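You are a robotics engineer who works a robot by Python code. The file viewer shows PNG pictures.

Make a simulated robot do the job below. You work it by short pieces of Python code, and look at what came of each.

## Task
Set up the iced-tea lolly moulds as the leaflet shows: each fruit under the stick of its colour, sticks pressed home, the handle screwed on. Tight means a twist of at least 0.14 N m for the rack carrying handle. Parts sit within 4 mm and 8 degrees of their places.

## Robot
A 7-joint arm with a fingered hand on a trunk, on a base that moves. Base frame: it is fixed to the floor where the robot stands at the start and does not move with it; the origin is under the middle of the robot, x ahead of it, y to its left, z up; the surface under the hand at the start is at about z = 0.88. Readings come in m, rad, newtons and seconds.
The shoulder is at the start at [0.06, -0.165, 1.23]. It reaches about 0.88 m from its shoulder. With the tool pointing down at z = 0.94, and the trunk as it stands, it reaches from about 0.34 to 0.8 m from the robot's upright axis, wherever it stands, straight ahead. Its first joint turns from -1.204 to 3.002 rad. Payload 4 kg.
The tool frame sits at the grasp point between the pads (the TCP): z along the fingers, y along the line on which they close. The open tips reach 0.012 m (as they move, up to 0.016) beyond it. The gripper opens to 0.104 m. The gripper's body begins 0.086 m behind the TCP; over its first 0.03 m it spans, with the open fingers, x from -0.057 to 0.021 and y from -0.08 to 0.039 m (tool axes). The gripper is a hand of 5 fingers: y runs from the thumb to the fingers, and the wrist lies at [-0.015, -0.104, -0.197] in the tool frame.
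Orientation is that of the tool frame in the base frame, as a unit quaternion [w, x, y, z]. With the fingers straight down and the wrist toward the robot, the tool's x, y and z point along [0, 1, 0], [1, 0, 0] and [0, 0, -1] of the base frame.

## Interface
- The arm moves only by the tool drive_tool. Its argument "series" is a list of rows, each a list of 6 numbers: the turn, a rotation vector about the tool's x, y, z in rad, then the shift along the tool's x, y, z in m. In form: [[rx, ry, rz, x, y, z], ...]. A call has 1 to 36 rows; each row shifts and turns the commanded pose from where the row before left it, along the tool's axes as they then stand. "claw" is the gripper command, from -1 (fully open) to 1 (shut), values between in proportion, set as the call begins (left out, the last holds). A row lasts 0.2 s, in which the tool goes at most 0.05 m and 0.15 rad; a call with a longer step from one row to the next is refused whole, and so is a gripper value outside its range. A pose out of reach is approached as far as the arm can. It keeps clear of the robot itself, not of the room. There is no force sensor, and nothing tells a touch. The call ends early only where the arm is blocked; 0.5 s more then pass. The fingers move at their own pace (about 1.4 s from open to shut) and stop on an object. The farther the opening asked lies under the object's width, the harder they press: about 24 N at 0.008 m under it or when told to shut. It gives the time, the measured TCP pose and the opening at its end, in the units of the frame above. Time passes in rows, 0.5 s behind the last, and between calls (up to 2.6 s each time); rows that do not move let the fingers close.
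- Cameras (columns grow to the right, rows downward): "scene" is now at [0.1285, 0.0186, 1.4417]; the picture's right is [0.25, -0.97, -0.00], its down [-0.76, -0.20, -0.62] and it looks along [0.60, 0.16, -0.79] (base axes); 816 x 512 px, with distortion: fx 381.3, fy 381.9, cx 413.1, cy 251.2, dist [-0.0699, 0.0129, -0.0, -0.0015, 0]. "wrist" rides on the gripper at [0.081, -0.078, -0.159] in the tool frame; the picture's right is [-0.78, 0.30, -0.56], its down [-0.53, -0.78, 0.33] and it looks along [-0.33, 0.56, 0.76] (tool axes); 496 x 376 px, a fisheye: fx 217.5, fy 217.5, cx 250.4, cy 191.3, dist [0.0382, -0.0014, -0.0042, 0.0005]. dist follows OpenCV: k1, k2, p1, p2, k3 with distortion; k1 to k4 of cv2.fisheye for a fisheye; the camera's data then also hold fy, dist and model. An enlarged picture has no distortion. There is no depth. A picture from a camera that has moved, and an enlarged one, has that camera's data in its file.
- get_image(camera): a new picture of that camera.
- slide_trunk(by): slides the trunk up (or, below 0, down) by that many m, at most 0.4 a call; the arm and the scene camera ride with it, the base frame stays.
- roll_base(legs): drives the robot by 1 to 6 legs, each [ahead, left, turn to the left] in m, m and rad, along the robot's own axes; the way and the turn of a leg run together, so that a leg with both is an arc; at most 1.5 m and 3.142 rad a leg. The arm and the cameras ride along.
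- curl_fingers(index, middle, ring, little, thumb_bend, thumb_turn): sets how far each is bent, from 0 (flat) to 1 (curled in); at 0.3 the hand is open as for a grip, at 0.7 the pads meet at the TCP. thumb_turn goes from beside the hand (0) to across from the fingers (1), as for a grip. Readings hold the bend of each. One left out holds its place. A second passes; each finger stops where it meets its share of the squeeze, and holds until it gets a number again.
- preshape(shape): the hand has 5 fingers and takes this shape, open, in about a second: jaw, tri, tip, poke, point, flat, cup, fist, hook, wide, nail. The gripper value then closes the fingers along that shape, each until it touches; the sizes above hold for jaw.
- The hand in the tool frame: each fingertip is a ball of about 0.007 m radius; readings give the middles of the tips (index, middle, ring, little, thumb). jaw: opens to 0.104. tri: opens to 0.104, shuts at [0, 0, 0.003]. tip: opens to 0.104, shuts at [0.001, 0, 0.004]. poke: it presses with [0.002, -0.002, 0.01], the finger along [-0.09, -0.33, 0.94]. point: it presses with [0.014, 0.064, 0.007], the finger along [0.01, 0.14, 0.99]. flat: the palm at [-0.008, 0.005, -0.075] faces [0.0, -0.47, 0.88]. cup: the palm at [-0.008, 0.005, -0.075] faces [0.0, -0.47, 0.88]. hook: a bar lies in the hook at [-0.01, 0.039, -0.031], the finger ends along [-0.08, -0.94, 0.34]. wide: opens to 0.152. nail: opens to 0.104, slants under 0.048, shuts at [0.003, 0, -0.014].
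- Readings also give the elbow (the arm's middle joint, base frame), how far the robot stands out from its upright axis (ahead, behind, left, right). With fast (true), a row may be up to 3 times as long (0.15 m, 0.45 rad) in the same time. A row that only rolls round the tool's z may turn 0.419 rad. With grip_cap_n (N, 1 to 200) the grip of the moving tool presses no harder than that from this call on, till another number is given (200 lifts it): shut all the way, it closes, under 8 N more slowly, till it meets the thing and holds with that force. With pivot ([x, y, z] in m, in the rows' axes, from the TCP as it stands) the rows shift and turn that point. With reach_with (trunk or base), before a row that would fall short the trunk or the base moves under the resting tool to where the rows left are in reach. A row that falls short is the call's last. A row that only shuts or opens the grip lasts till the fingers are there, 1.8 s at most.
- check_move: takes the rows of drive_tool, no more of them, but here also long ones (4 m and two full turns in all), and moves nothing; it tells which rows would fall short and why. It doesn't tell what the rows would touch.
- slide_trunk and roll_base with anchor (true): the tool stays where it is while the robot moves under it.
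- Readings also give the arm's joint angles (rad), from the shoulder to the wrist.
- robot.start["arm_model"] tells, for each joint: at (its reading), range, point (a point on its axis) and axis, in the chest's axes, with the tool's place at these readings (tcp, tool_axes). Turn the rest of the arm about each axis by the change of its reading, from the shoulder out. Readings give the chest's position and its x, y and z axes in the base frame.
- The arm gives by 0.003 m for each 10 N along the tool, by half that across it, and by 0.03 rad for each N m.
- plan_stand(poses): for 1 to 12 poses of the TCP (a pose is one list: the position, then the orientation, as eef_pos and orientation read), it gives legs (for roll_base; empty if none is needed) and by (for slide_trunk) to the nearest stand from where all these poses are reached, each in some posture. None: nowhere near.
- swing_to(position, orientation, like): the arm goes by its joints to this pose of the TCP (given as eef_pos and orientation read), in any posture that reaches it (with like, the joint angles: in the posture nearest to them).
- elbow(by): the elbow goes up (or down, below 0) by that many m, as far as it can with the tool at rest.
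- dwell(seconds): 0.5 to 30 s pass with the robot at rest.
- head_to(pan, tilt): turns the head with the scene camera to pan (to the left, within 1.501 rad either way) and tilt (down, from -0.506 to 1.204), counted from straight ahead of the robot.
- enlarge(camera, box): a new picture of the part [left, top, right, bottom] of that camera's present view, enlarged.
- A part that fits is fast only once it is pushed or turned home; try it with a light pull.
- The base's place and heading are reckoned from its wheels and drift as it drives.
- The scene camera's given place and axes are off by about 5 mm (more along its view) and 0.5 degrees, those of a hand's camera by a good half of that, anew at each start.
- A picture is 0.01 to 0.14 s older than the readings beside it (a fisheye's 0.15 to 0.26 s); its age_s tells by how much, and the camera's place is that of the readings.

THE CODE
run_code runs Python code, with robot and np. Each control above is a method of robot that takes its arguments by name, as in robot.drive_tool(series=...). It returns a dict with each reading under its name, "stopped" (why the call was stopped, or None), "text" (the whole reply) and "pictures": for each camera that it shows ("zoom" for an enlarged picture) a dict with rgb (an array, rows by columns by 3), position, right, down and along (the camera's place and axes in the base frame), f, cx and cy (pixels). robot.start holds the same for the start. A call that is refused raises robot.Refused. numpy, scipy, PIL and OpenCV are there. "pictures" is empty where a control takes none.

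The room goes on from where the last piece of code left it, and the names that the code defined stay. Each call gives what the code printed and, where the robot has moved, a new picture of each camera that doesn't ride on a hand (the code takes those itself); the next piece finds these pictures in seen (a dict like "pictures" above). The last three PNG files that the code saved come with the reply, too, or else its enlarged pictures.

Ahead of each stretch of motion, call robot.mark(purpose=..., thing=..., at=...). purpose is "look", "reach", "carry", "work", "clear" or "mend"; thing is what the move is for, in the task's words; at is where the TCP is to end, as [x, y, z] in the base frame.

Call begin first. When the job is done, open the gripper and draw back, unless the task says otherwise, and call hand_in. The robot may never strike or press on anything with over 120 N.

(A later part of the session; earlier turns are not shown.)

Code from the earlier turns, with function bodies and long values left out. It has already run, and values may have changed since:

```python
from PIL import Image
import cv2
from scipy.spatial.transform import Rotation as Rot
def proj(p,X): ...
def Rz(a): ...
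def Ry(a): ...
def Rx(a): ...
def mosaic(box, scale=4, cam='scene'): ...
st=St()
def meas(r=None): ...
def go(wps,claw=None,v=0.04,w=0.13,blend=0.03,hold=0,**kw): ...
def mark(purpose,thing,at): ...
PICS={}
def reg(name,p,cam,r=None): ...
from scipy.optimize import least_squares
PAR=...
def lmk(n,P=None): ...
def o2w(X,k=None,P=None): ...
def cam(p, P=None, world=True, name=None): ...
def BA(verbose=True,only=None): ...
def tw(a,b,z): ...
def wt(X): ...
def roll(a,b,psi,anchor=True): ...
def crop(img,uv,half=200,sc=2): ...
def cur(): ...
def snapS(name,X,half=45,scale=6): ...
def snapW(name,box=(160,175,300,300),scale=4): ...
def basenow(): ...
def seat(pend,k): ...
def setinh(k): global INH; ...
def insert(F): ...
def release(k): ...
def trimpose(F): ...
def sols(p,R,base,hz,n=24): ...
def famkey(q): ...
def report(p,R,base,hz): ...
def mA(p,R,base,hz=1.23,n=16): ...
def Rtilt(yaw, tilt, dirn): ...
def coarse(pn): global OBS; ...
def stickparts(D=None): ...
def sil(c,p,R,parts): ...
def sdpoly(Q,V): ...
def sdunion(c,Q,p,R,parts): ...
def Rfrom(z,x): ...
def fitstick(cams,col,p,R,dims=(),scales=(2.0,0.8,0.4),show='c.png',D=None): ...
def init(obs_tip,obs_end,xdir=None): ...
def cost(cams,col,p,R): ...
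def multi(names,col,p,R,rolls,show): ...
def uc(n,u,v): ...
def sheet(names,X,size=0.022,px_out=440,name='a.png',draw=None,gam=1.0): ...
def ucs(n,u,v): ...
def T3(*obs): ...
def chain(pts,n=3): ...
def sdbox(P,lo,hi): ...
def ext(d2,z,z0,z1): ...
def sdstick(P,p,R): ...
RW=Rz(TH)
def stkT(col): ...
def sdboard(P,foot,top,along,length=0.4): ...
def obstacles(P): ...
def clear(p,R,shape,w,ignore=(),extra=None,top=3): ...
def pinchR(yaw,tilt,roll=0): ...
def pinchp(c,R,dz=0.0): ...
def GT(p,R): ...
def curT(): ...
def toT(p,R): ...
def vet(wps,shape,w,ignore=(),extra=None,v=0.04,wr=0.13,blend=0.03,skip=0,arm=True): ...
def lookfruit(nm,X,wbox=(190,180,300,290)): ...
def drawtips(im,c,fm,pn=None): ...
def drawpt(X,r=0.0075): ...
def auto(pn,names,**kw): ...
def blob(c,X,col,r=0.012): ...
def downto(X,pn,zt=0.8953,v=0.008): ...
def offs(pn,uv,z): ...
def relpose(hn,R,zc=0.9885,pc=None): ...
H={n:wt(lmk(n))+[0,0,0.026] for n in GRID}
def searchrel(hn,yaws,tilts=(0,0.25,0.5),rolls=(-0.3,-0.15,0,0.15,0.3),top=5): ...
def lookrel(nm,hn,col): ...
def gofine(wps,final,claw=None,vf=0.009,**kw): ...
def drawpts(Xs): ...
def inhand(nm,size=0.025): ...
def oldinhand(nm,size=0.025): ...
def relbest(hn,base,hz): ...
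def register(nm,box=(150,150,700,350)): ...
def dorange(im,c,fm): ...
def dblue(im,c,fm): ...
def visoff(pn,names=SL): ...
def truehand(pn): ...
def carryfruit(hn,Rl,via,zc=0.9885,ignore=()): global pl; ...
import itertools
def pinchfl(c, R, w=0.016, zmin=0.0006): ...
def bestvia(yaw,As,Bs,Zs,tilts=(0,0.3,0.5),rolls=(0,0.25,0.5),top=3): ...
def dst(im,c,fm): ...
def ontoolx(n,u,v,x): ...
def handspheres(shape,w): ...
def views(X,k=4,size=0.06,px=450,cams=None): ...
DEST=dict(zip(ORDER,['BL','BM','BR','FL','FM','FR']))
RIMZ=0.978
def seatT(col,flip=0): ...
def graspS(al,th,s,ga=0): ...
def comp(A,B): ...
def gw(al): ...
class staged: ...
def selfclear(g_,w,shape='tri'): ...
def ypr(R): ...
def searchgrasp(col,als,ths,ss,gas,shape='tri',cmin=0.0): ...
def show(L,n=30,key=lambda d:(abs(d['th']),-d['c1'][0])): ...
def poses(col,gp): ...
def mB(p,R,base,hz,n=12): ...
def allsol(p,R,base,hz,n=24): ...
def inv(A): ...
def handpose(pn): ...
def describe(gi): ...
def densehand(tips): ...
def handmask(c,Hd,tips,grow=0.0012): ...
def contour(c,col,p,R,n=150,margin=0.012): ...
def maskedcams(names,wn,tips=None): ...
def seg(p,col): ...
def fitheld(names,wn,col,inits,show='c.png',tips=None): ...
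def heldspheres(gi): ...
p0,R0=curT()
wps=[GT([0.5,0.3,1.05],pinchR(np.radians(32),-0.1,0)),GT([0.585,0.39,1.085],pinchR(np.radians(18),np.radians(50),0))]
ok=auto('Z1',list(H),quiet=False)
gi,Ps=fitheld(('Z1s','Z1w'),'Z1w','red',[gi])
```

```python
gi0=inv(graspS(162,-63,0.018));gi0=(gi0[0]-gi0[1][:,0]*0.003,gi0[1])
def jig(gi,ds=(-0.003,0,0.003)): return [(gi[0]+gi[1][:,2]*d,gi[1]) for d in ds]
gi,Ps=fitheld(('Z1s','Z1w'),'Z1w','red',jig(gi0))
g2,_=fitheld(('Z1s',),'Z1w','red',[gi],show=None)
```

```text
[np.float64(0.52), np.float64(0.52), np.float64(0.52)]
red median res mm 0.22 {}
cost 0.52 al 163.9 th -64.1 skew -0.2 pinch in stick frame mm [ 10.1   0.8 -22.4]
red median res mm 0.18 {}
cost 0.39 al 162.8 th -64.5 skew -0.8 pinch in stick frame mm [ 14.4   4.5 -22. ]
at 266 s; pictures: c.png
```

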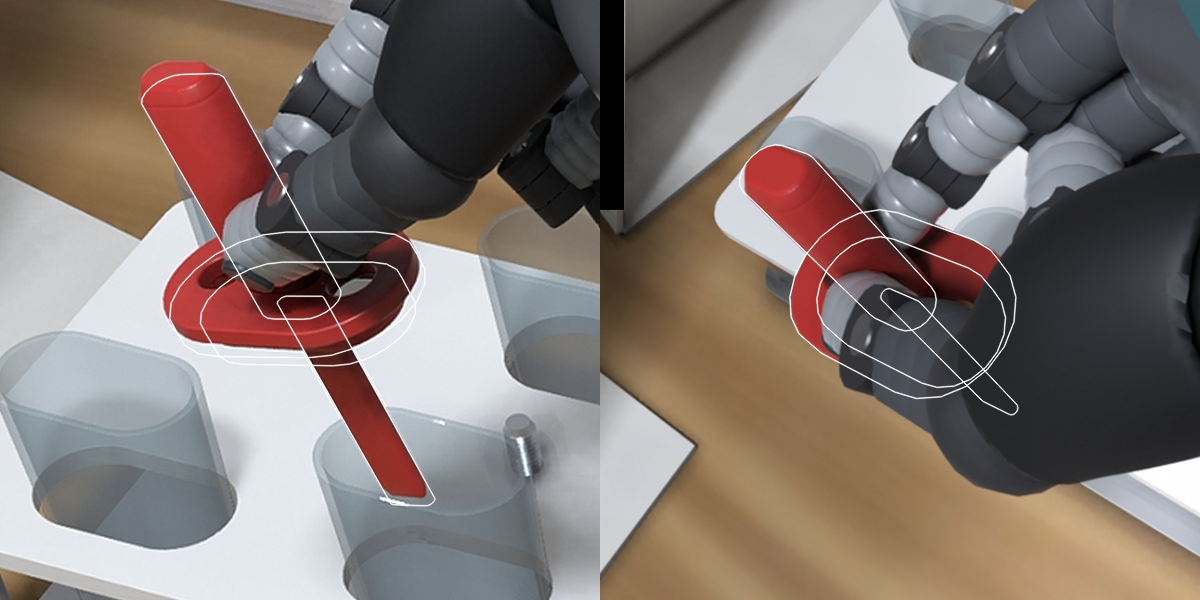

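```python
def showcont(cams,col,Ps,name='a.png',size=0.065,px_=800):
    ims=[]
    for c in cams:
        px=c['f']/np.linalg.norm(c['position']-Ps[0]);half=int(size*px);im=c['rgb'].copy()
        if 'mask' in c: cs,_=cv2.findContours(c['mask'],cv2.RETR_EXTERNAL,cv2.CHAIN_APPROX_NONE);cv2.drawContours(im,cs,-1,(0,255,0),1)
        for q in contour(c,col,*Ps,n=600): im[int(q[1]),int(q[0])]=(255,255,0) if col!='yellow' else (255,0,0)
        im,fm=crop(im,proj(c,Ps[0])[0],half,px_/2/half)
        for i,u in zip(*sil(c,*Ps,stickparts())): cv2.polylines(im,[np.round(fm(u[i])*8).astype(np.int32)],True,(255,255,255),1,cv2.LINE_AA,3)
        ims.append(cv2.resize(im,(px_,px_)))
    Image.fromarray(np.hstack(ims)).save(name)
cams,Hd=maskedcams(('Z1s','Z1w'),'Z1w');showcont(cams,'red',comp(Hd,gi0))
print(wt(Hd[0]),toT(*meas())[0],PAR.get('n_Z1s'))
```

```text
[0.5891 0.3869 1.086 ] [0.5871 0.3885 1.0856] None
at 266 s; pictures: a.png
```

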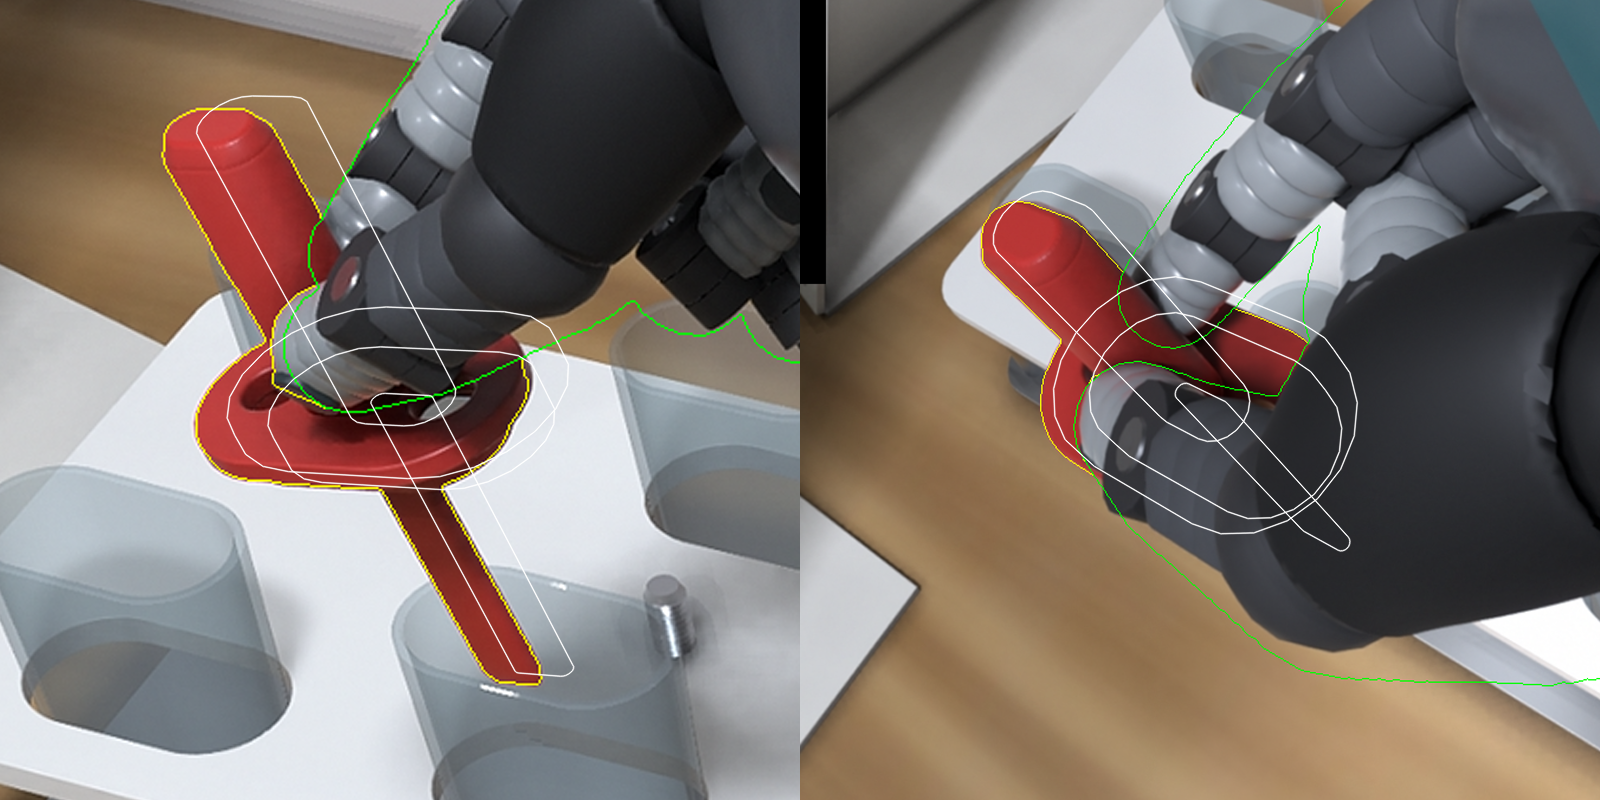

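```python
def coarsefit(cams,col,p,R):
    for rot in (0,1):
        Qs=[contour(c,col,p,R,margin=0.015) for c in cams];parts=stickparts()
        def f(x):
            Rn=R@Rot.from_rotvec(x[3:]).as_matrix()
            return np.concatenate([(sdunion(c,Q,p+x[:3],Rn,parts)+0.5)/c['f']*np.linalg.norm(c['position']-p)*1000 for c,Q in zip(cams,Qs) if len(Q)]+[x[3:]*(300 if not rot else 30),x[:3]*200])
        o=least_squares(f,np.zeros(6),x_scale=np.r_[[1e-3]*3,[.03]*3],loss='soft_l1',f_scale=2.0,max_nfev=25);p=p+o.x[:3];R=R@Rot.from_rotvec(o.x[3:]).as_matrix()
    return p,R
import io,contextlib
def fitheld(names,wn,col,inits,show='c.png',tips=None,cams=None):
    cs,Hd=maskedcams(names,wn,tips);cams=cams or cs;out=[]
    for gi in inits:
        with contextlib.redirect_stdout(io.StringIO()): p,R,_=fitstick(cams,col,*coarsefit(cams,col,*comp(Hd,gi)),scales=(0.8,0.4),show=None)
        out.append((cost(cams,col,p,R),p,R))
    if len(out)>1: print([round(float(o[0]),2) for o in out])
    c_,p,R=min(out,key=lambda x:x[0]);gi=comp(inv(Hd),(p,R));print('cost',round(c_,2),describe(gi))
    if show: showcont(cams,col,(p,R),show)
    return gi,(p,R)
gi,Ps=fitheld(('Z1s','Z1w'),'Z1w','red',jig(gi0))
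```

```text
[0.52, 0.52, 0.52]
cost 0.52 al 163.9 th -64.1 skew -0.2 pinch in stick frame mm [ 10.1   0.8 -22.4]
at 266 s; pictures: c.png
```

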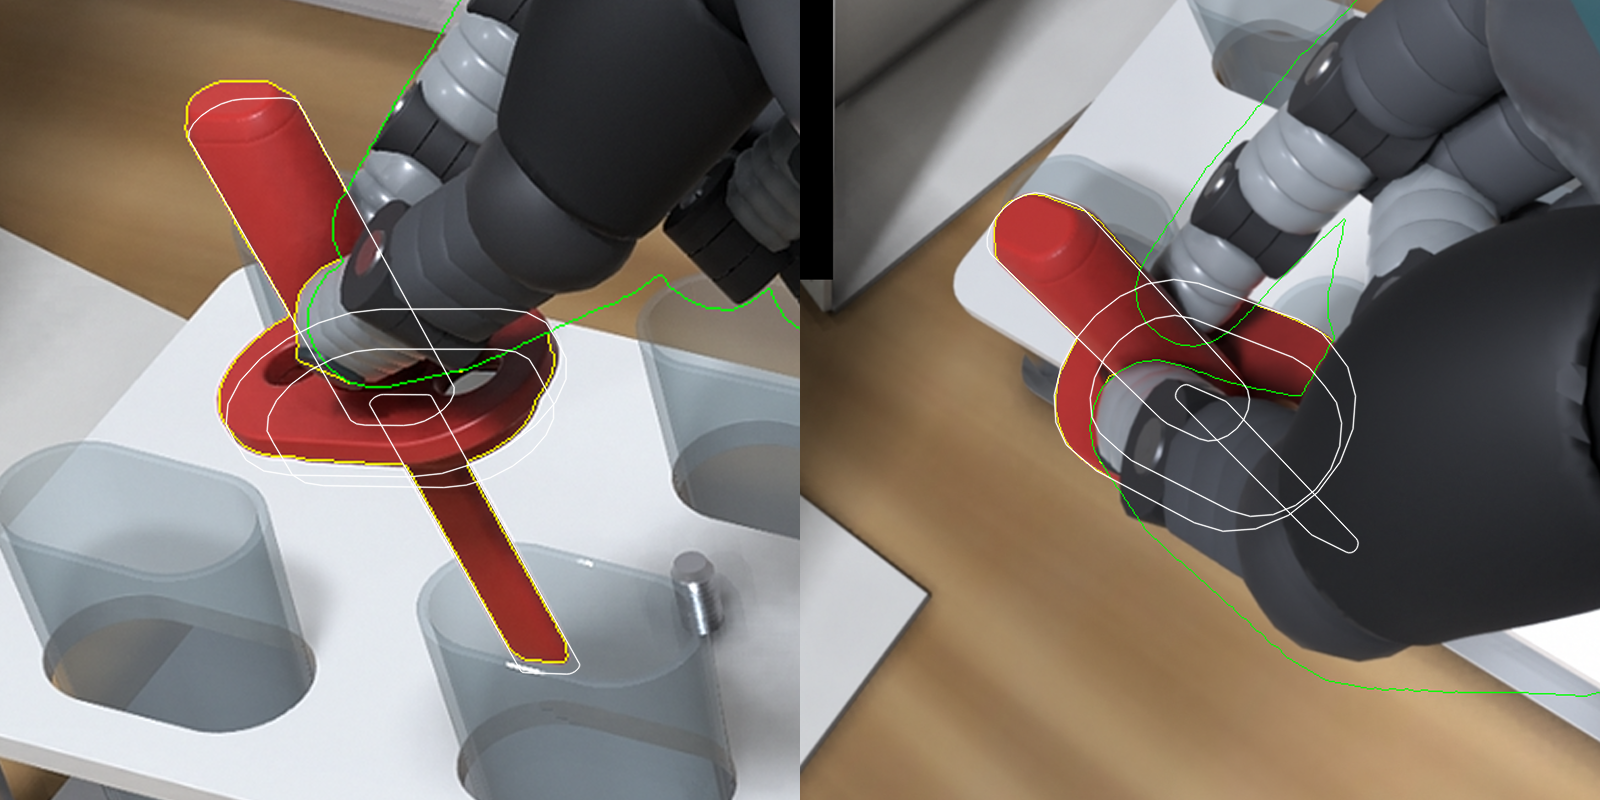

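```python
def fit2(cams,col,p,R,sig,scales=(2.0,0.8,0.4),prior=None):
    # sig: allowed shift (m) of the stick in each picture
    parts=stickparts();n=len(cams);nu=np.zeros((n,3))
    for sc in scales:
        Qs=[contour(c,col,p+nu[i],R,n=120,margin=0.014 if sc>1 else 0.004) for i,c in enumerate(cams)]
        def f(x):
            Rn=R@Rot.from_rotvec(x[3:6]).as_matrix();v=x[6:].reshape(n,3)
            r=np.concatenate([(sdunion(c,Q,p+x[:3]+v[i],Rn,parts)+0.5)/c['f']*np.linalg.norm(c['position']-p)*1000 for i,(c,Q) in enumerate(zip(cams,Qs)) if len(Q)])
            r=np.sign(r)*np.sqrt(np.log1p((r/sc)**2))*sc/max(sc,0.6)*0.5
            return np.concatenate([r,(v/np.array(sig)[:,None]).ravel()]+([prior(p+x[:3],Rn,v)] if prior else []))
        o=least_squares(f,np.r_[np.zeros(6),nu.ravel()],x_scale=np.r_[[1e-3]*3,[.03]*3,[1e-3]*3*n],max_nfev=30)
        p=p+o.x[:3];R=R@Rot.from_rotvec(o.x[3:6]).as_matrix();nu=o.x[6:].reshape(n,3)
    return p,R,nu,o.cost
def shifted(c,d): o=dict(c);o['position']=c['position']-d;return o
cams,Hd=maskedcams(('Z1s','Z1w'),'Z1w');P0=comp(Hd,gi0);out=[]
for rv_ in ([0,0,0],[0.1,0,0],[-0.1,0,0]):
    p,R,nu,c_=fit2(cams,'red',P0[0],P0[1]@Rot.from_rotvec(rv_).as_matrix(),[0.0002,0.002]);out.append((c_,p,R,nu));print(round(c_,1),describe(comp(inv(Hd),(p+nu[1],R))),wt(nu[1])*1000)
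c_,p,R,nu=min(out,key=lambda x:x[0]);showcont([shifted(c,d) for c,d in zip(cams,nu)],'red',(p,R),'c.png')
```

```text
8.4 al 163.4 th -64.0 skew -0.2 pinch in stick frame mm [  8.6   0.3 -21.3] [-0.3367 -1.9757 -1.4436]
8.4 al 163.4 th -64.0 skew -0.2 pinch in stick frame mm [  8.6   0.3 -21.3] [-0.3367 -1.9757 -1.4436]
8.4 al 163.4 th -64.0 skew -0.2 pinch in stick frame mm [  8.6   0.3 -21.3] [-0.3367 -1.9757 -1.4436]
at 266 s; pictures: c.png
```

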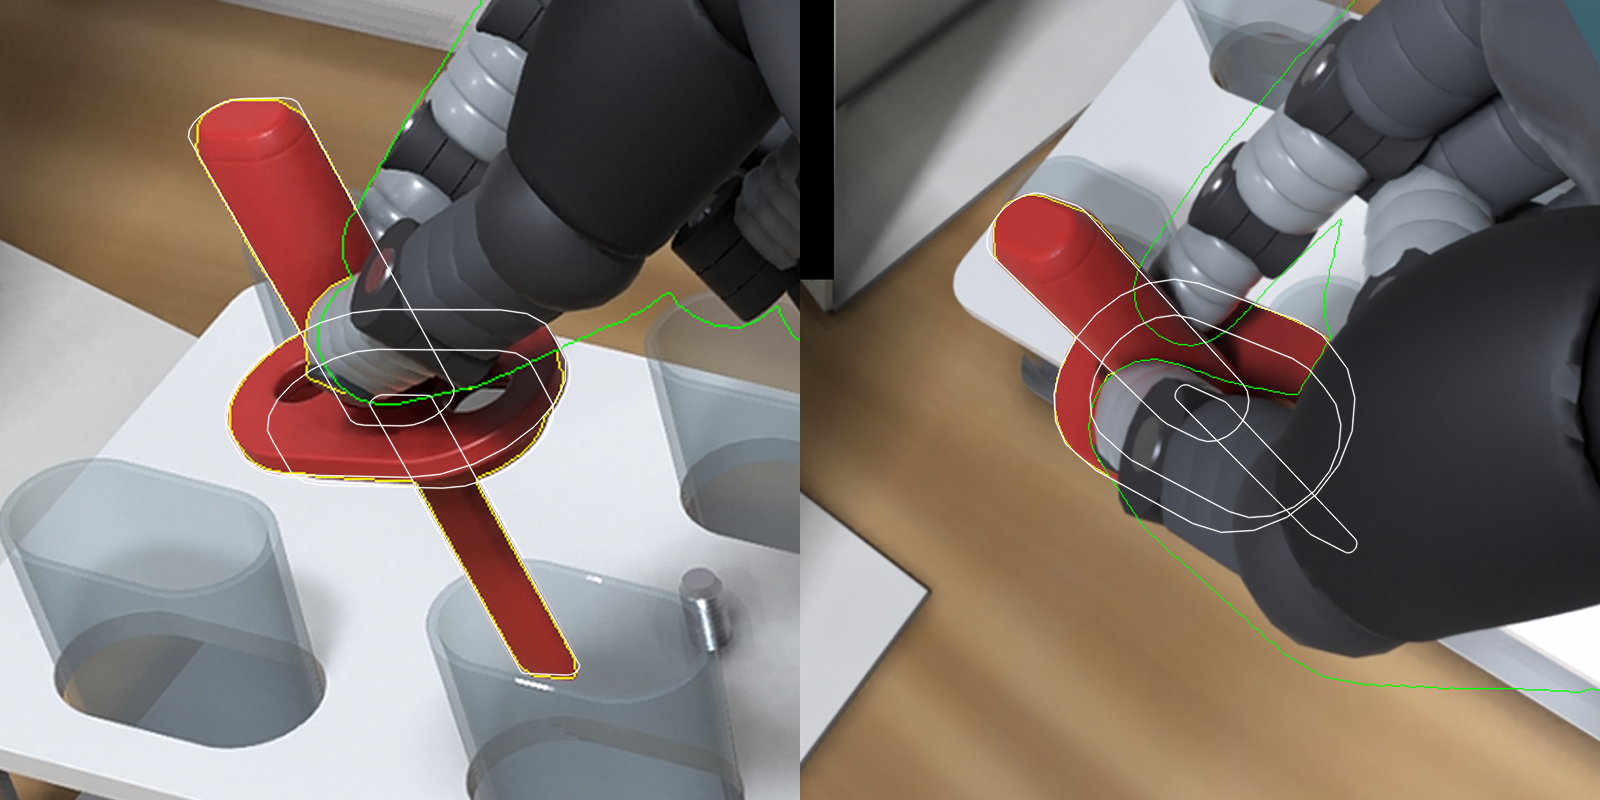

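```python
def mkgi(al,th,pin,ga=0):
    R=Rz(np.radians(al))@Ry(-np.radians(th))@Rx(np.radians(ga));p=np.array(pin)-R@[0.0003,-0.0013,0.0035];return inv((p,R))
gi=mkgi(163,-63.6,(0.0048,0,-0.019));print(describe(gi))
pl,Rl=comp(seatT('red',1),inv(gi));print(pl,ypr(Rl))
wps=[GT(pl+[-0.03,-0.02,0.085],Rl),GT(pl+[0,0,0.07],Rl)];fin=[GT(pl+[0,0,0.03],Rl)]
ok=vet(wps+fin,'tip',0.011,ignore=('red stick','mould BL'),extra=heldspheres(gi),wr=0.1,v=0.03,blend=0.012)
if ok:
    gofine(wps,fin,v=0.03,w=0.1,blend=0.012,vf=0.012)
    Xm=np.r_[lmk('BL')[:2],0.985]
    snapS('Z2',Xm+[0,-0.02,0],half=42);snapW('Z2w',(170,170,330,330),4)
    Image.fromarray(sheet(('Z2','Z2w'),Xm,0.08,800)).save('a.png');print(wt(o2w(st.r['elbow'])))
```

```text
al 163.0 th -63.6 skew 0.0 pinch in stick frame mm [  4.8  -0.  -19. ]
[0.721  0.488  0.9983] (17, 64, 0)
8 rows; least clearances [((10.8, 'rack', 'held'), 7), ((24.3, 'rack', 'held'), 6), ((31.3, 'mould FM', 'held'), 2)]
every row is in reach

t 269.3 pos [0.66   0.5663 1.029 ] err mm [ 2.9 -0.8  0.7] rot [0.    0.004 0.002] w 0.0085 q [1.192, 0.764, -1.382, 1.007, -1.838, 0.154, -1.78]  
[0.5383 0.0012 1.1765]
at 269 s; pictures: scene, a.png
```

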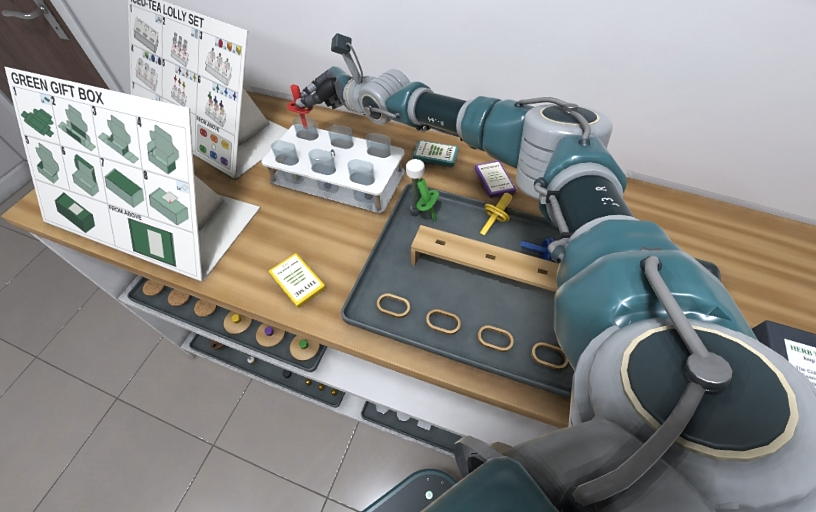

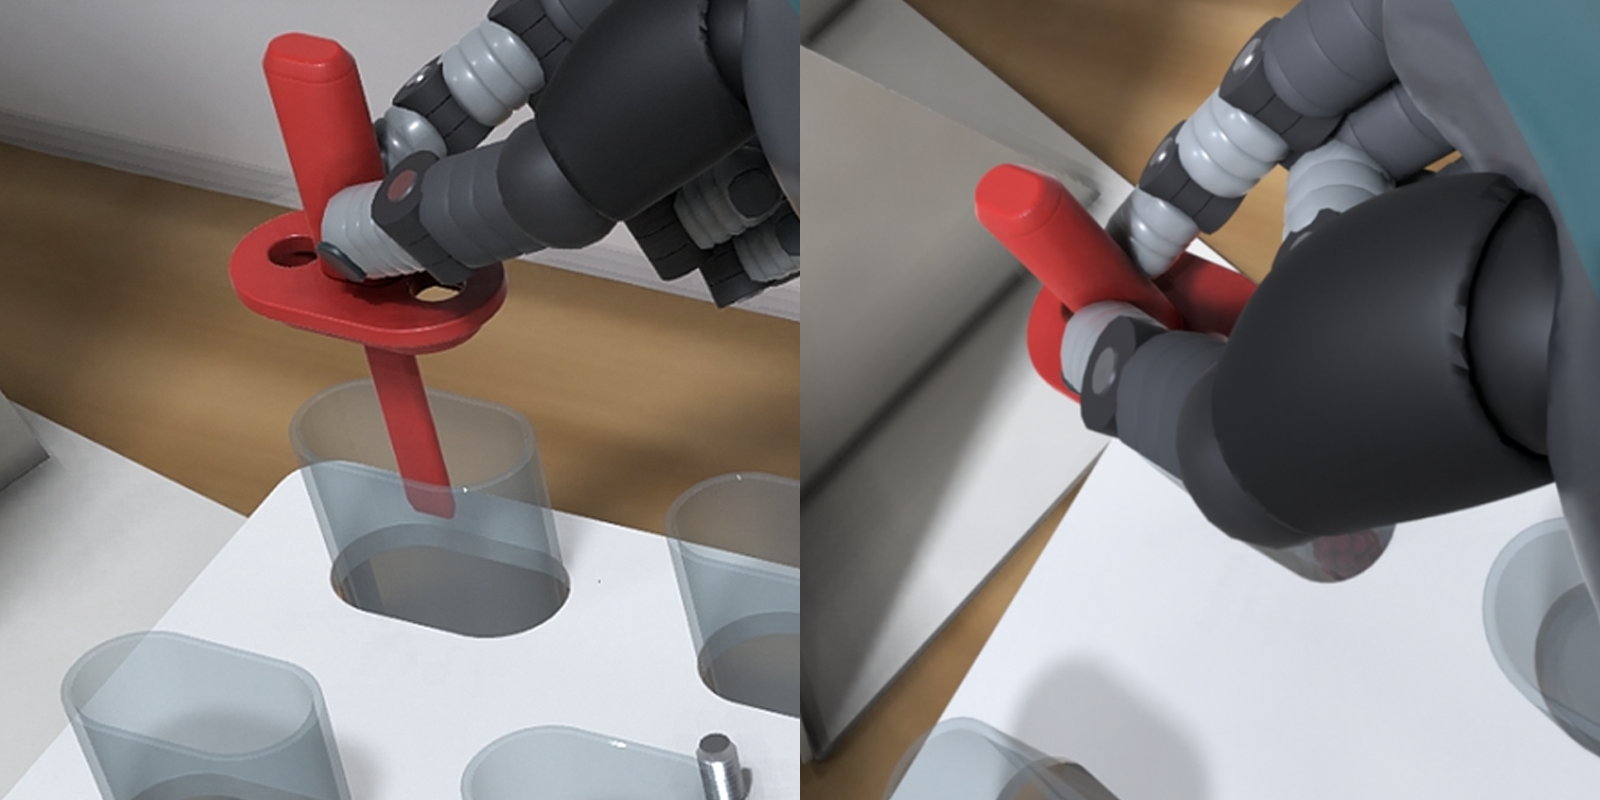

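```python
from scipy.ndimage import map_coordinates
from scipy.optimize import minimize
def stadn(c,L,W,n=60):
    # points and outward normals, evenly spaced, long axis along b
    r=W/2;a=L-W;per=2*a+2*np.pi*r;s=np.arange(n)/n*per;P=[];N=[]
    for t in s:
        if t<a: P.append((-a/2+t,-r));N.append((0,-1))
        elif t<a+np.pi*r: an=(t-a)/r-np.pi/2;P.append((a/2+r*np.cos(an),r*np.sin(an)));N.append((np.cos(an),np.sin(an)))
        elif t<2*a+np.pi*r: P.append((a/2-(t-a-np.pi*r),r));N.append((0,1))
        else: an=(t-2*a-np.pi*r)/r+np.pi/2;P.append((-a/2+r*np.cos(an),r*np.sin(an)));N.append((np.cos(an),np.sin(an)))
    P=np.array(P);N=np.array(N);B_=np.array([RW[:,1],-RW[:,0]]);return c+P@B_,N@B_
def imgnormals(c,P,N):
    T_=np.cross([0,0,1],N);u=proj(c,P);t=proj(c,P+T_*1e-4)-u;n=np.c_[t[:,1],-t[:,0]];n/=np.linalg.norm(n,axis=1)[:,None]
    return u,n*np.sign(((proj(c,P+N*1e-4)-u)*n).sum(1))[:,None]
def visible(c,u,pad=4):
    h,w=c['rgb'].shape[:2];k=(u[:,0]>pad)&(u[:,1]>pad)&(u[:,0]<w-pad-1)&(u[:,1]<h-pad-1);ui=np.clip(u,0,[w-1,h-1]).astype(int)
    if 'occ' not in c:
        m=(cv2.erode(np.asarray(c['rgb']).max(2),np.ones((9,9),'uint8'))<3).astype('uint8')
        if 'mask' in c: m|=cv2.dilate(c['mask'],np.ones((7,7),'uint8'))
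        for col in ('red','yellow','green','purple'): m|=cv2.dilate(cv2.morphologyEx(seg(c,col),cv2.MORPH_OPEN,np.ones((5,5),'uint8')),np.ones((9,9),'uint8')) if col in c.get('cols',()) else 0
        c['occ']=m
    return k&(c['occ'][ui[:,1],ui[:,0]]==0)
def gradscore(c,u,n,sig,pol):
    key='_g%.1f'%sig
    if key not in c:
        im=cv2.GaussianBlur(np.asarray(c['rgb']).astype(np.float32),(0,0),sig);c[key]=(cv2.Sobel(im,cv2.CV_32F,1,0,ksize=1)*sig,cv2.Sobel(im,cv2.CV_32F,0,1,ksize=1)*sig)
    gx,gy=c[key];uu=u.astype(np.float32)[None]
    G_=np.stack([map_coordinates(gx[...,k],[u[:,1],u[:,0]],order=1)*n[:,0]+map_coordinates(gy[...,k],[u[:,1],u[:,0]],order=1)*n[:,1] for k in range(3)],1)
    s=np.maximum(G_.mean(1)*pol,0) if pol else np.linalg.norm(G_,axis=1)/1.73
    return np.tanh(s/(25 if pol else 8))
def regcam(c,holes=None,sig=0.002,quiet=False):
    PN=[stadn(lmk(n),0.0522,0.0299) for n in (holes or H)];P=np.vstack([x[0] for x in PN]);N=np.vstack([x[1] for x in PN]);k=(P-c['position'])@c['along']>0.05;P,N=P[k],N[k]
    u,n=imgnormals(c,P,N);k=visible(c,u,12);P,n=P[k],n[k];d=np.zeros(3)
    if len(P)<15: print('no holes seen');return c
    px=c['f']/np.linalg.norm(P.mean(0)-c['position'])/1000
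    for s_ in (1.5,0.7,0.35):
        sg=round(max(1.0,s_*px),1);f=lambda x:-gradscore(c,proj(c,P+x/1000),n,sg,1).sum()+0.5*((x/1000/sig)**2).sum()
        o=minimize(f,d,method='Nelder-Mead',options=dict(initial_simplex=d+np.vstack([np.zeros(3),np.eye(3)*s_]),xatol=0.02,fatol=0.01));d=o.x
    if not quiet: print('cam shift mm',(-wt(d)).round(1),'pts',len(P),'score',round(-o.fun/len(P),2))
    o=dict(c);o['position']=c['position']-d/1000;return o
RIM={}
def fitrim(cams,hn,z=None,quiet=False):
    c0=np.r_[lmk(hn)[:2],RIMZ];data=[]
    for c in cams:
        PN=[stadn(c0,L,W,90) for L,W in ((0.0518,0.0298),(0.0482,0.0262))];P=np.vstack([x[0] for x in PN]);N=np.vstack([x[1] for x in PN]);u,n=imgnormals(c,P,N);k=visible(c,u)
        if k.sum()>20: data.append((c,P[k],n[k],round(max(1.0,0.25*c['f']/np.linalg.norm(c0-c['position'])/1000),1)))
    def f(x): return -sum(gradscore(c,proj(c,P+RW@np.r_[x[:2],x[2] if len(x)>2 else 0]/1000),n,sg,0).sum() for c,P,n,sg in data)
    g=[np.array(x) for x in itertools.product(np.arange(-3,3.1,0.5),repeat=2)];x=min(g,key=f)
    if z: x=np.r_[x,0]
    o=minimize(f,x,method='Nelder-Mead',options=dict(initial_simplex=x+np.vstack([np.zeros(len(x)),np.eye(len(x))*0.3]),xatol=0.02,fatol=0.01))
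    if not quiet: print(hn,'rim minus hole mm',o.x.round(1),'score',round(-o.fun/sum(len(d[1]) for d in data),2),len(data))
    return c0+RW@np.r_[o.x[:2],o.x[2] if z else 0]/1000
p_=reg('Z2m',mosaic([255,80,415,200],6),'scene');snapW('Z2x',(130,150,400,376),3)
cams,Hd=maskedcams(('Z2m','Z2x'),'Z2x')
for c in cams: c['cols']=('red',)
cams=[regcam(c) for c in cams]
for hn in H: RIM[hn]=fitrim(cams[:1],hn)
def drawrack(c,Xc,size,px_=900,Ps=None,rims=True):
    px=c['f']/np.linalg.norm(c['position']-Xc);half=int(size*px);im,fm=crop(c['rgb'],proj(c,Xc)[0],half,px_/2/half)
    for n in H:
        for X,col in ((stadn(lmk(n),0.0522,0.0299,40)[0],(0,0,255)),)+(((stadn(RIM[n],0.0518,0.0298,40)[0],(255,0,255)),) if n in RIM else ()):
            if ((X-c['position'])@c['along']).min()>0.03:
                for q in fm(proj(c,X)): cv2.circle(im,(int(round(q[0])),int(round(q[1]))),1,col,-1)
    if Ps is not None:
        for i,u in zip(*sil(c,*Ps,stickparts())): cv2.polylines(im,[np.round(fm(u[i])*8).astype(np.int32)],True,(255,255,255),1,cv2.LINE_AA,3)
    return cv2.resize(im,(px_,px_))
p,R,nu,c_=fit2(cams,'red',*comp(Hd,gi),[0.0003,0.0005]);print(c_,wt(nu[0]),wt(nu[1]))
print('stick minus rim',wt(p-RIM['BL'])*1000,'rot',Rot.from_matrix(RW.T@R@seatT('red',1)[1].T).as_rotvec(degrees=True))
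Image.fromarray(np.hstack([drawrack(cams[0],Xm+tw(-0.03,-0.05,0),0.13,Ps=(p,R)),drawrack(cams[1],Xm+tw(-0.03,-0.03,-0.02),0.13,Ps=(p,R))])).save('a.png')
```

```text
cam shift mm [0.3 0.3 0. ] pts 360 score 0.76
cam shift mm [0.1 2.3 0.1] pts 144 score 0.83
BL rim minus hole mm [-0.5 -0.7] score 0.66 1
BM rim minus hole mm [-2.1 -0.6] score 0.71 1
BR rim minus hole mm [-1.2 -0.9] score 0.66 1
FL rim minus hole mm [-1. -1.] score 0.76 1
FM rim minus hole mm [ 0.5 -0.4] score 0.78 1
FR rim minus hole mm [-1.1 -0.9] score 0.72 1
9.469555768807588 [ 0. -0.  0.] [-0.0001  0.     -0.    ]
stick minus rim [ 2.2638  1.9251 32.2868] rot [ 0.0519 -0.5484 -0.3592]
at 269 s; pictures: a.png
```

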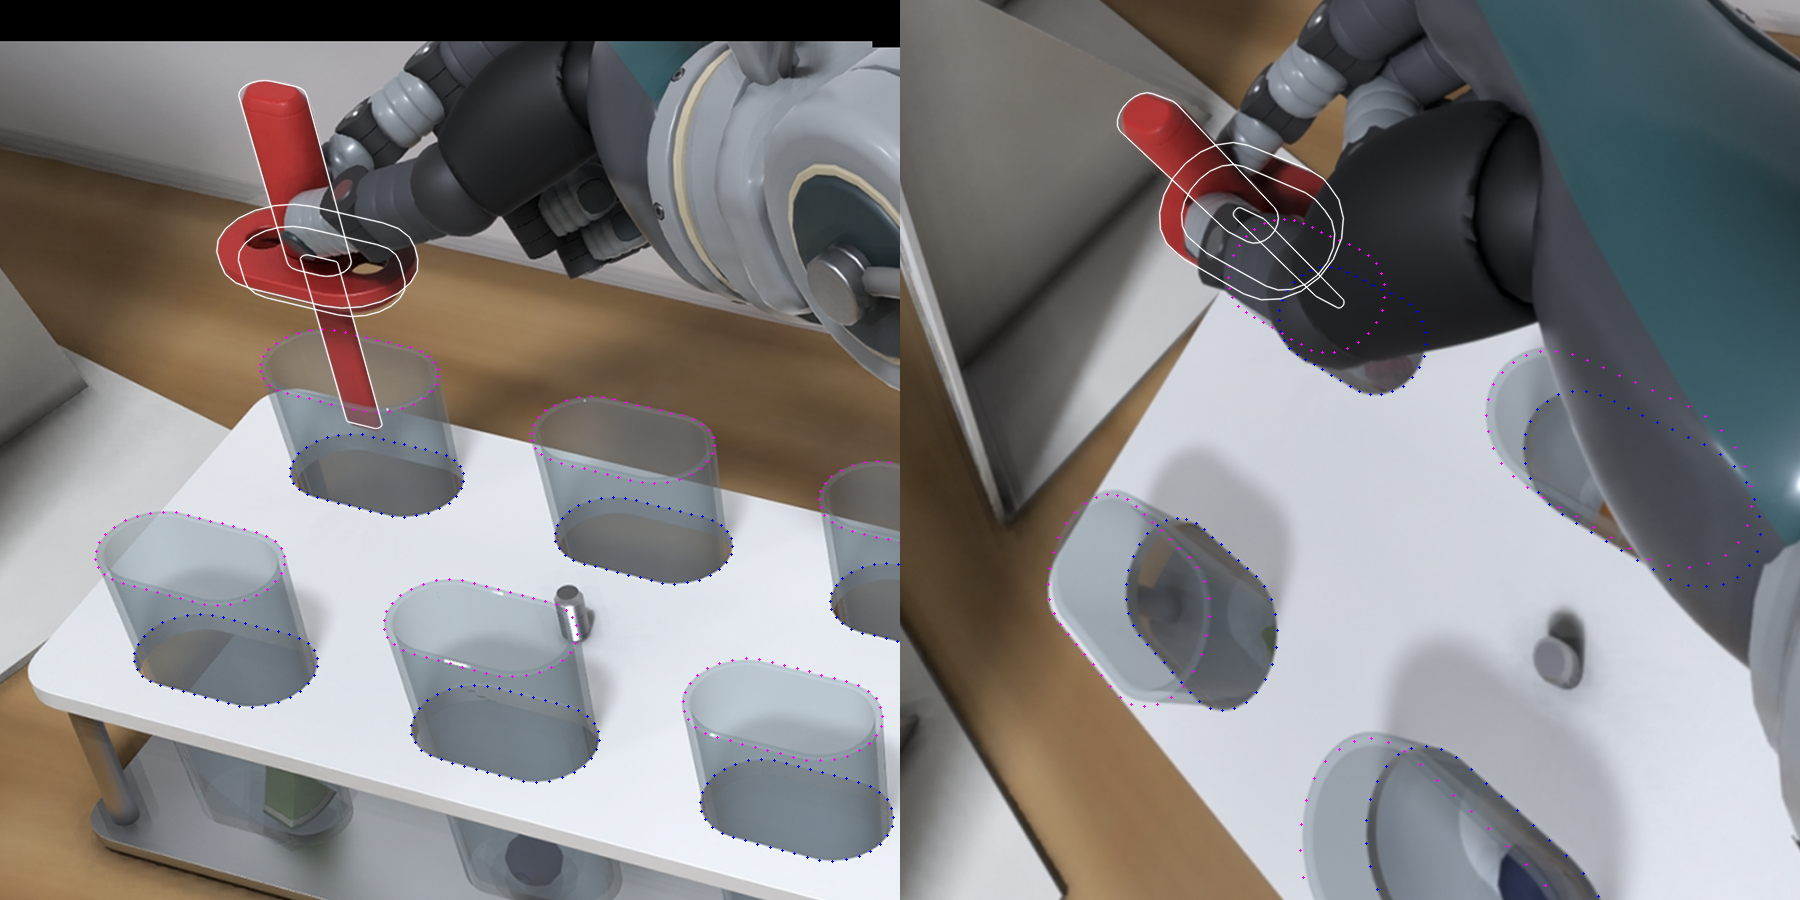

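```python
for hn in ('FL','FM','BM'): fitrim(cams,hn,z=True)
for hn in ('FL','FM','BM'): fitrim(cams[1:],hn)
Hd2=(Hd[0]+cams[1]['position']-cam('Z2x')['position'],Hd[1]);print(describe(comp(inv(Hd2),(p,R))))
print('hand true',wt(Hd2[0]),'meas',toT(*meas())[0],'cmd',curT()[0])
```

```text
FL rim minus hole mm [-0.2 -0.3 -0.8] score 0.76 2
FM rim minus hole mm [ 1.4  0.2 -0.9] score 0.78 2
BM rim minus hole mm [-1.5 -0.2 -0.5] score 0.73 2
FL rim minus hole mm [-0.  -0.9] score 0.76 1
FM rim minus hole mm [ 1.6 -0.1] score 0.75 1
BM rim minus hole mm [-1.5 -0.2] score 0.8 1
al 162.5 th -63.8 skew 0.7 pinch in stick frame mm [  4.9  -0.9 -17.7]
hand true [0.7235 0.4891 1.0292] meas [0.7238 0.4869 1.029 ] cmd [0.721  0.488  1.0283]
at 269 s; pictures: none, as the robot has not moved
```

```python
RIMZ=0.9772
for hn in H: RIM[hn]=fitrim(cams,hn)
gi=comp(inv(Hd2),(p,R));Ps=(p,R)
SBOX=[255,80,415,200];WBOX=(130,150,400,376)
def measure(nm,col,Pg,sbox=None,wbox=None,use=(0,1),size=0.06,sig=(0.0003,0.0006),flip=None):
    global cams,Ps,gi,Hd
    reg(nm,mosaic(sbox or SBOX,6),'scene');snapW(nm+'w',wbox or WBOX,3.5)
    cams,Hd=maskedcams((nm,nm+'w'),nm+'w');w0=cams[1]['position'].copy()
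    for c in cams: c['cols']=('red','yellow','green','purple')
    cams=[regcam(c) for c in cams];Hd=(Hd[0]+cams[1]['position']-w0,Hd[1])
    cams[1]['mask']=handmask(cams[1],Hd,st.r['fingertips']);cams[0]['mask']=handmask(cams[0],Hd,st.r['fingertips'])
    P0=Pg if Pg is not None else comp(Hd,gi)
    p,R,nu,c_=fit2([cams[i] for i in use],col,*P0,[sig[i] for i in use],scales=(1.0,0.4));Ps=(p,R);gi=comp(inv(Hd),Ps)
    hn=DEST[col];Rs=min((seatT(col,f)[1] for f in (0,1)),key=lambda S_:Rot.from_matrix(RW.T@R@S_.T).magnitude())
    d=wt(p-RIM[hn]);rv_=Rot.from_matrix(RW.T@R@Rs.T).as_rotvec()
    print('cost',round(c_,1),'stick minus rim mm',(d*1000).round(1),'rot deg',np.degrees(rv_).round(1),'|',describe(gi));print('hand true-cmd',((wt(Hd[0])-curT()[0])*1000).round(1))
    Image.fromarray(np.hstack([drawrack(c,p,size,800,Ps) for c in cams])).save('a.png');return d,rv_
def shiftstick(dp,rv_=np.zeros(3)):
    # hand target that shifts the held stick by dp and turns it by rv_ about its origin (table frame)
    p0,R0=curT();o=p0+R0@gi[0];Q=Rot.from_rotvec(rv_).as_matrix();return GT(o+dp+Q@(p0-o),Q@R0)
d=wt(p-RIM['BL']);print(d)
go([shiftstick(np.r_[-d[:2],-0.008]),shiftstick(np.r_[-d[:2],0.008-d[2]])],v=0.007,blend=0.002)
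d,rv_=measure('Z3','red',None)
```

```text
BL rim minus hole mm [0.4 0. ] score 0.66 1
BM rim minus hole mm [-1.2  0. ] score 0.73 2
BR rim minus hole mm [ 1.4 -1. ] score 0.65 1
FL rim minus hole mm [-0.2 -0.4] score 0.76 2
FM rim minus hole mm [1.4 0.1] score 0.77 2
FR rim minus hole mm [-0.3 -0.3] score 0.72 1
[0.0014 0.0012 0.0331]
t 270.7 pos [0.6582 0.5652 1.0051] err mm [ 2.3 -0.5  1.9] rot [0.    0.004 0.002] w 0.0085 q [1.168, 0.744, -1.41, 0.97, -1.768, 0.101, -1.845]  
cam shift mm [0.2 0.3 0.1] pts 360 score 0.73
cam shift mm [-2.1  1.6  0.5] pts 136 score 0.88
cost 9.0 stick minus rim mm [-0.7  0.8  8.6] rot deg [-0.1 -0.3 -0.6] | al 162.4 th -63.9 skew 0.5 pinch in stick frame mm [  5.5  -0.7 -17.9]
hand true-cmd [1.7 1.3 1.8]
at 271 s; pictures: scene, a.png
```

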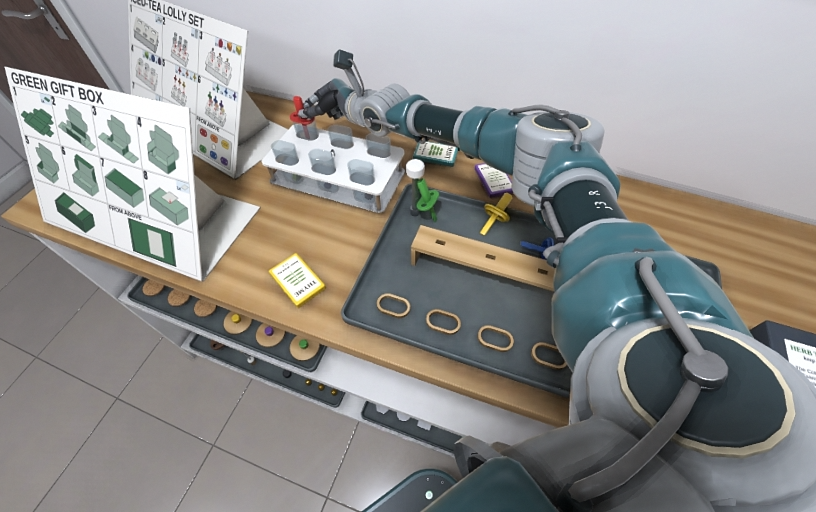

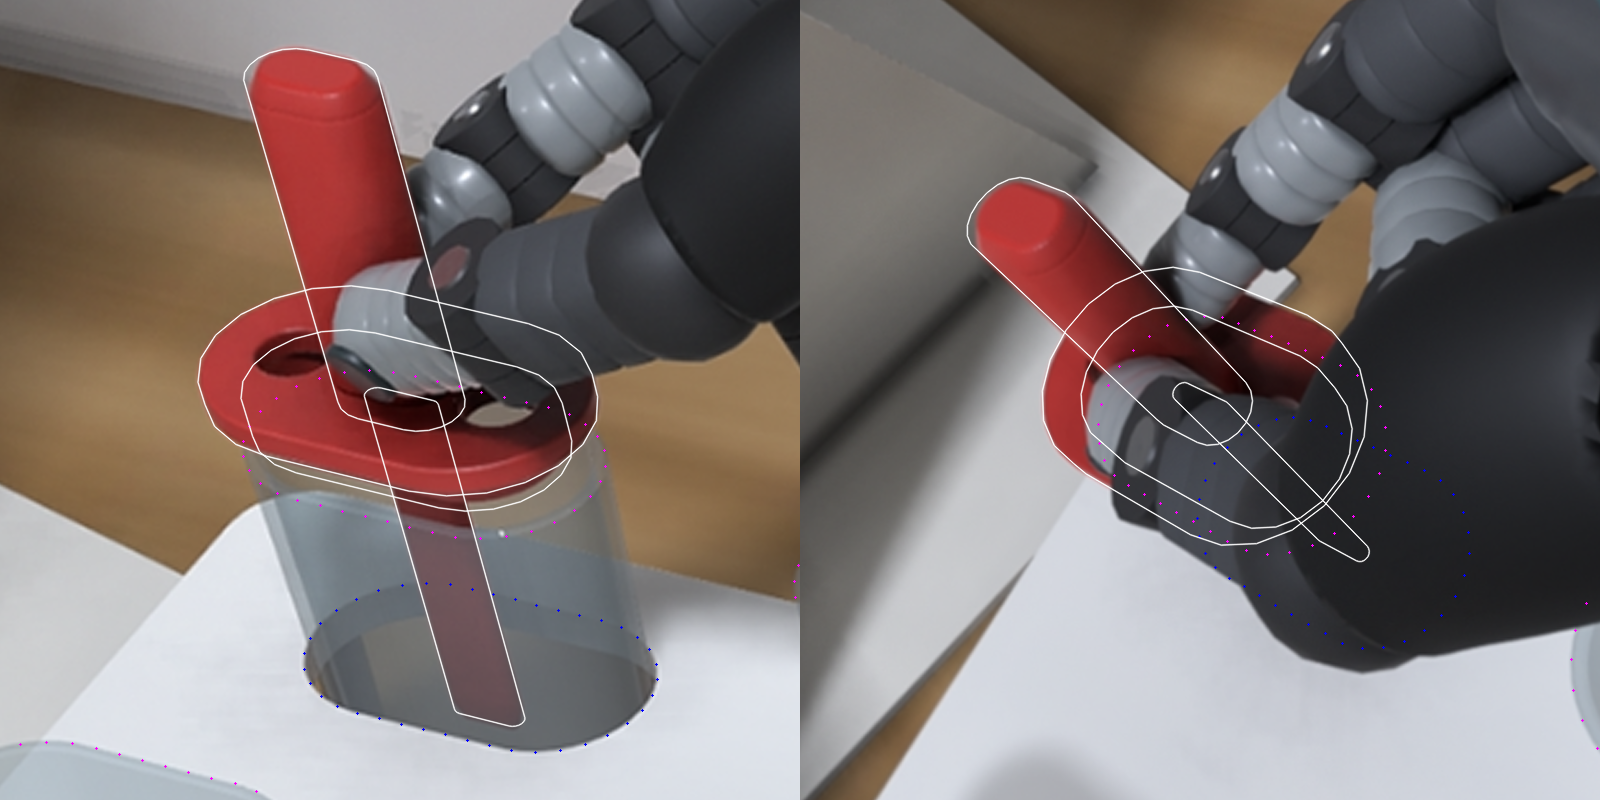

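```python
mark('work','red stick',shiftstick(np.r_[0,0,-d[2]])[0])
go([shiftstick(np.r_[-d[:2]*0.8,-0.002]),shiftstick(np.r_[-d[:2]*0.8,-d[2]-0.0003])],v=0.003,blend=0.001)
d,rv_=measure('Z4','red',None);print(st.r['fingertips'])
```

```text
t 271.9 pos [0.6595 0.565  0.9982] err mm [ 3.  -0.2  3.9] rot [0.002 0.003 0.002] w 0.0085 q [1.194, 0.74, -1.491, 0.951, -1.614, 0.058, -1.946]  
cam shift mm [0.2 0.4 0.1] pts 342 score 0.75
cam shift mm [-1.2  1.9  1.6] pts 130 score 0.88
cost 9.6 stick minus rim mm [0.9 0.  1.2] rot deg [ 1.2 -0.5 -0.4] | al 162.5 th -62.7 skew 1.0 pinch in stick frame mm [  5.4  -0.8 -18.1]
hand true-cmd [2.8 0.9 3.4]
[[0.0007, 0.0088, 0.0043], [-0.0092, -0.002, -0.0583], [-0.0253, -0.004, -0.0665], [-0.0366, -0.006, -0.0701], [0.0003, -0.0124, 0.002]]
at 272 s; pictures: scene, a.png
```

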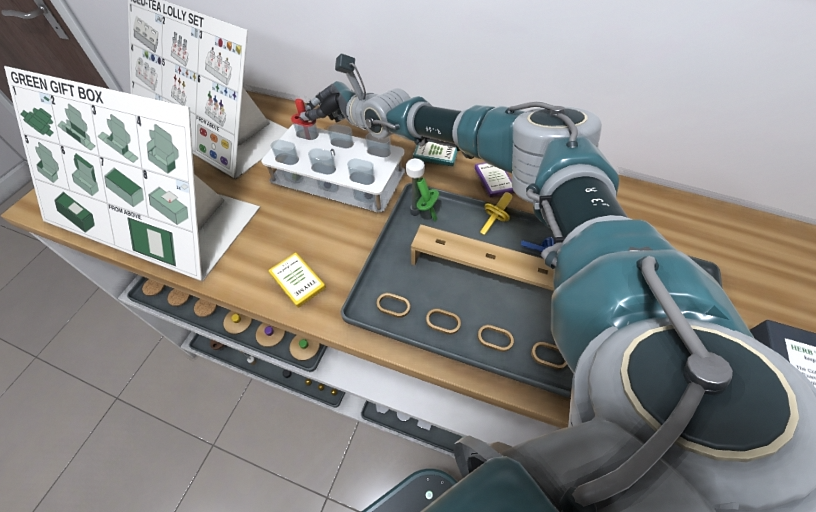

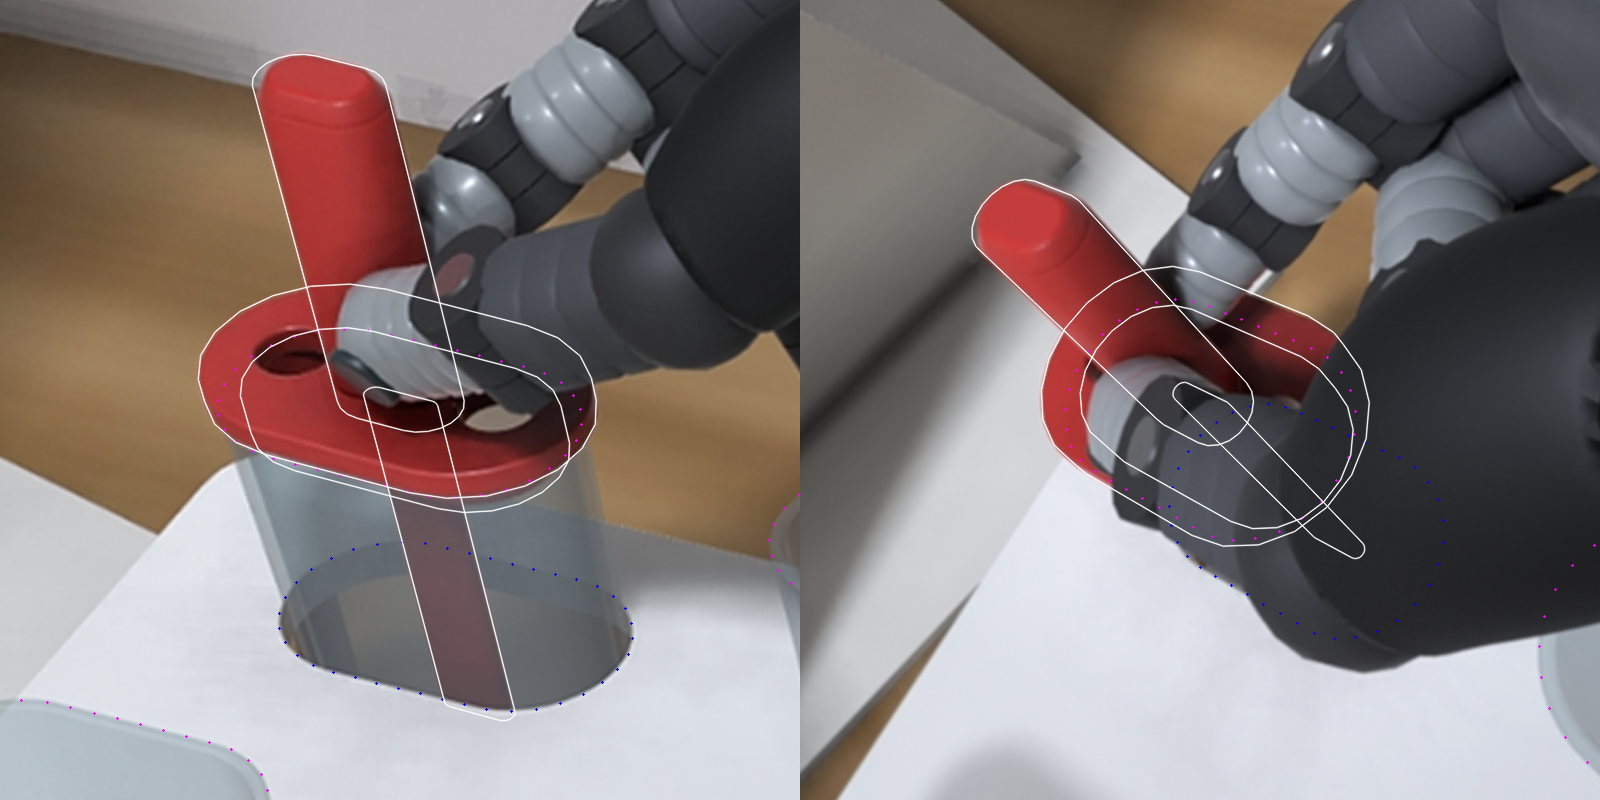

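```python
go([shiftstick(np.r_[-0.0005,0,-0.003])],v=0.0015,blend=0.001,hold=1)
d,rv_=measure('Z5','red',None);print(st.r['fingertips'])
```

```text
t 273.0 pos [0.6586 0.5634 0.9945] err mm [ 2.6 -1.7  3.2] rot [0.008 0.    0.   ] w 0.0086 q [1.185, 0.735, -1.48, 0.942, -1.583, 0.052, -1.984]  
cam shift mm [ 0.3  0.3 -0. ] pts 337 score 0.75
cam shift mm [-0.9  2.8  0.8] pts 136 score 0.87
cost 12.3 stick minus rim mm [-0.2 -0.3  0.7] rot deg [ 0.9 -1.  -1.3] | al 161.7 th -63.4 skew 1.3 pinch in stick frame mm [  5.1  -0.8 -16.4]
hand true-cmd [2.  1.1 4.2]
[[0.0007, 0.0088, 0.0043], [-0.0092, -0.002, -0.0583], [-0.0253, -0.004, -0.0665], [-0.0366, -0.006, -0.0701], [0.0021, -0.0119, 0.0016]]
at 273 s; pictures: scene, a.png
```

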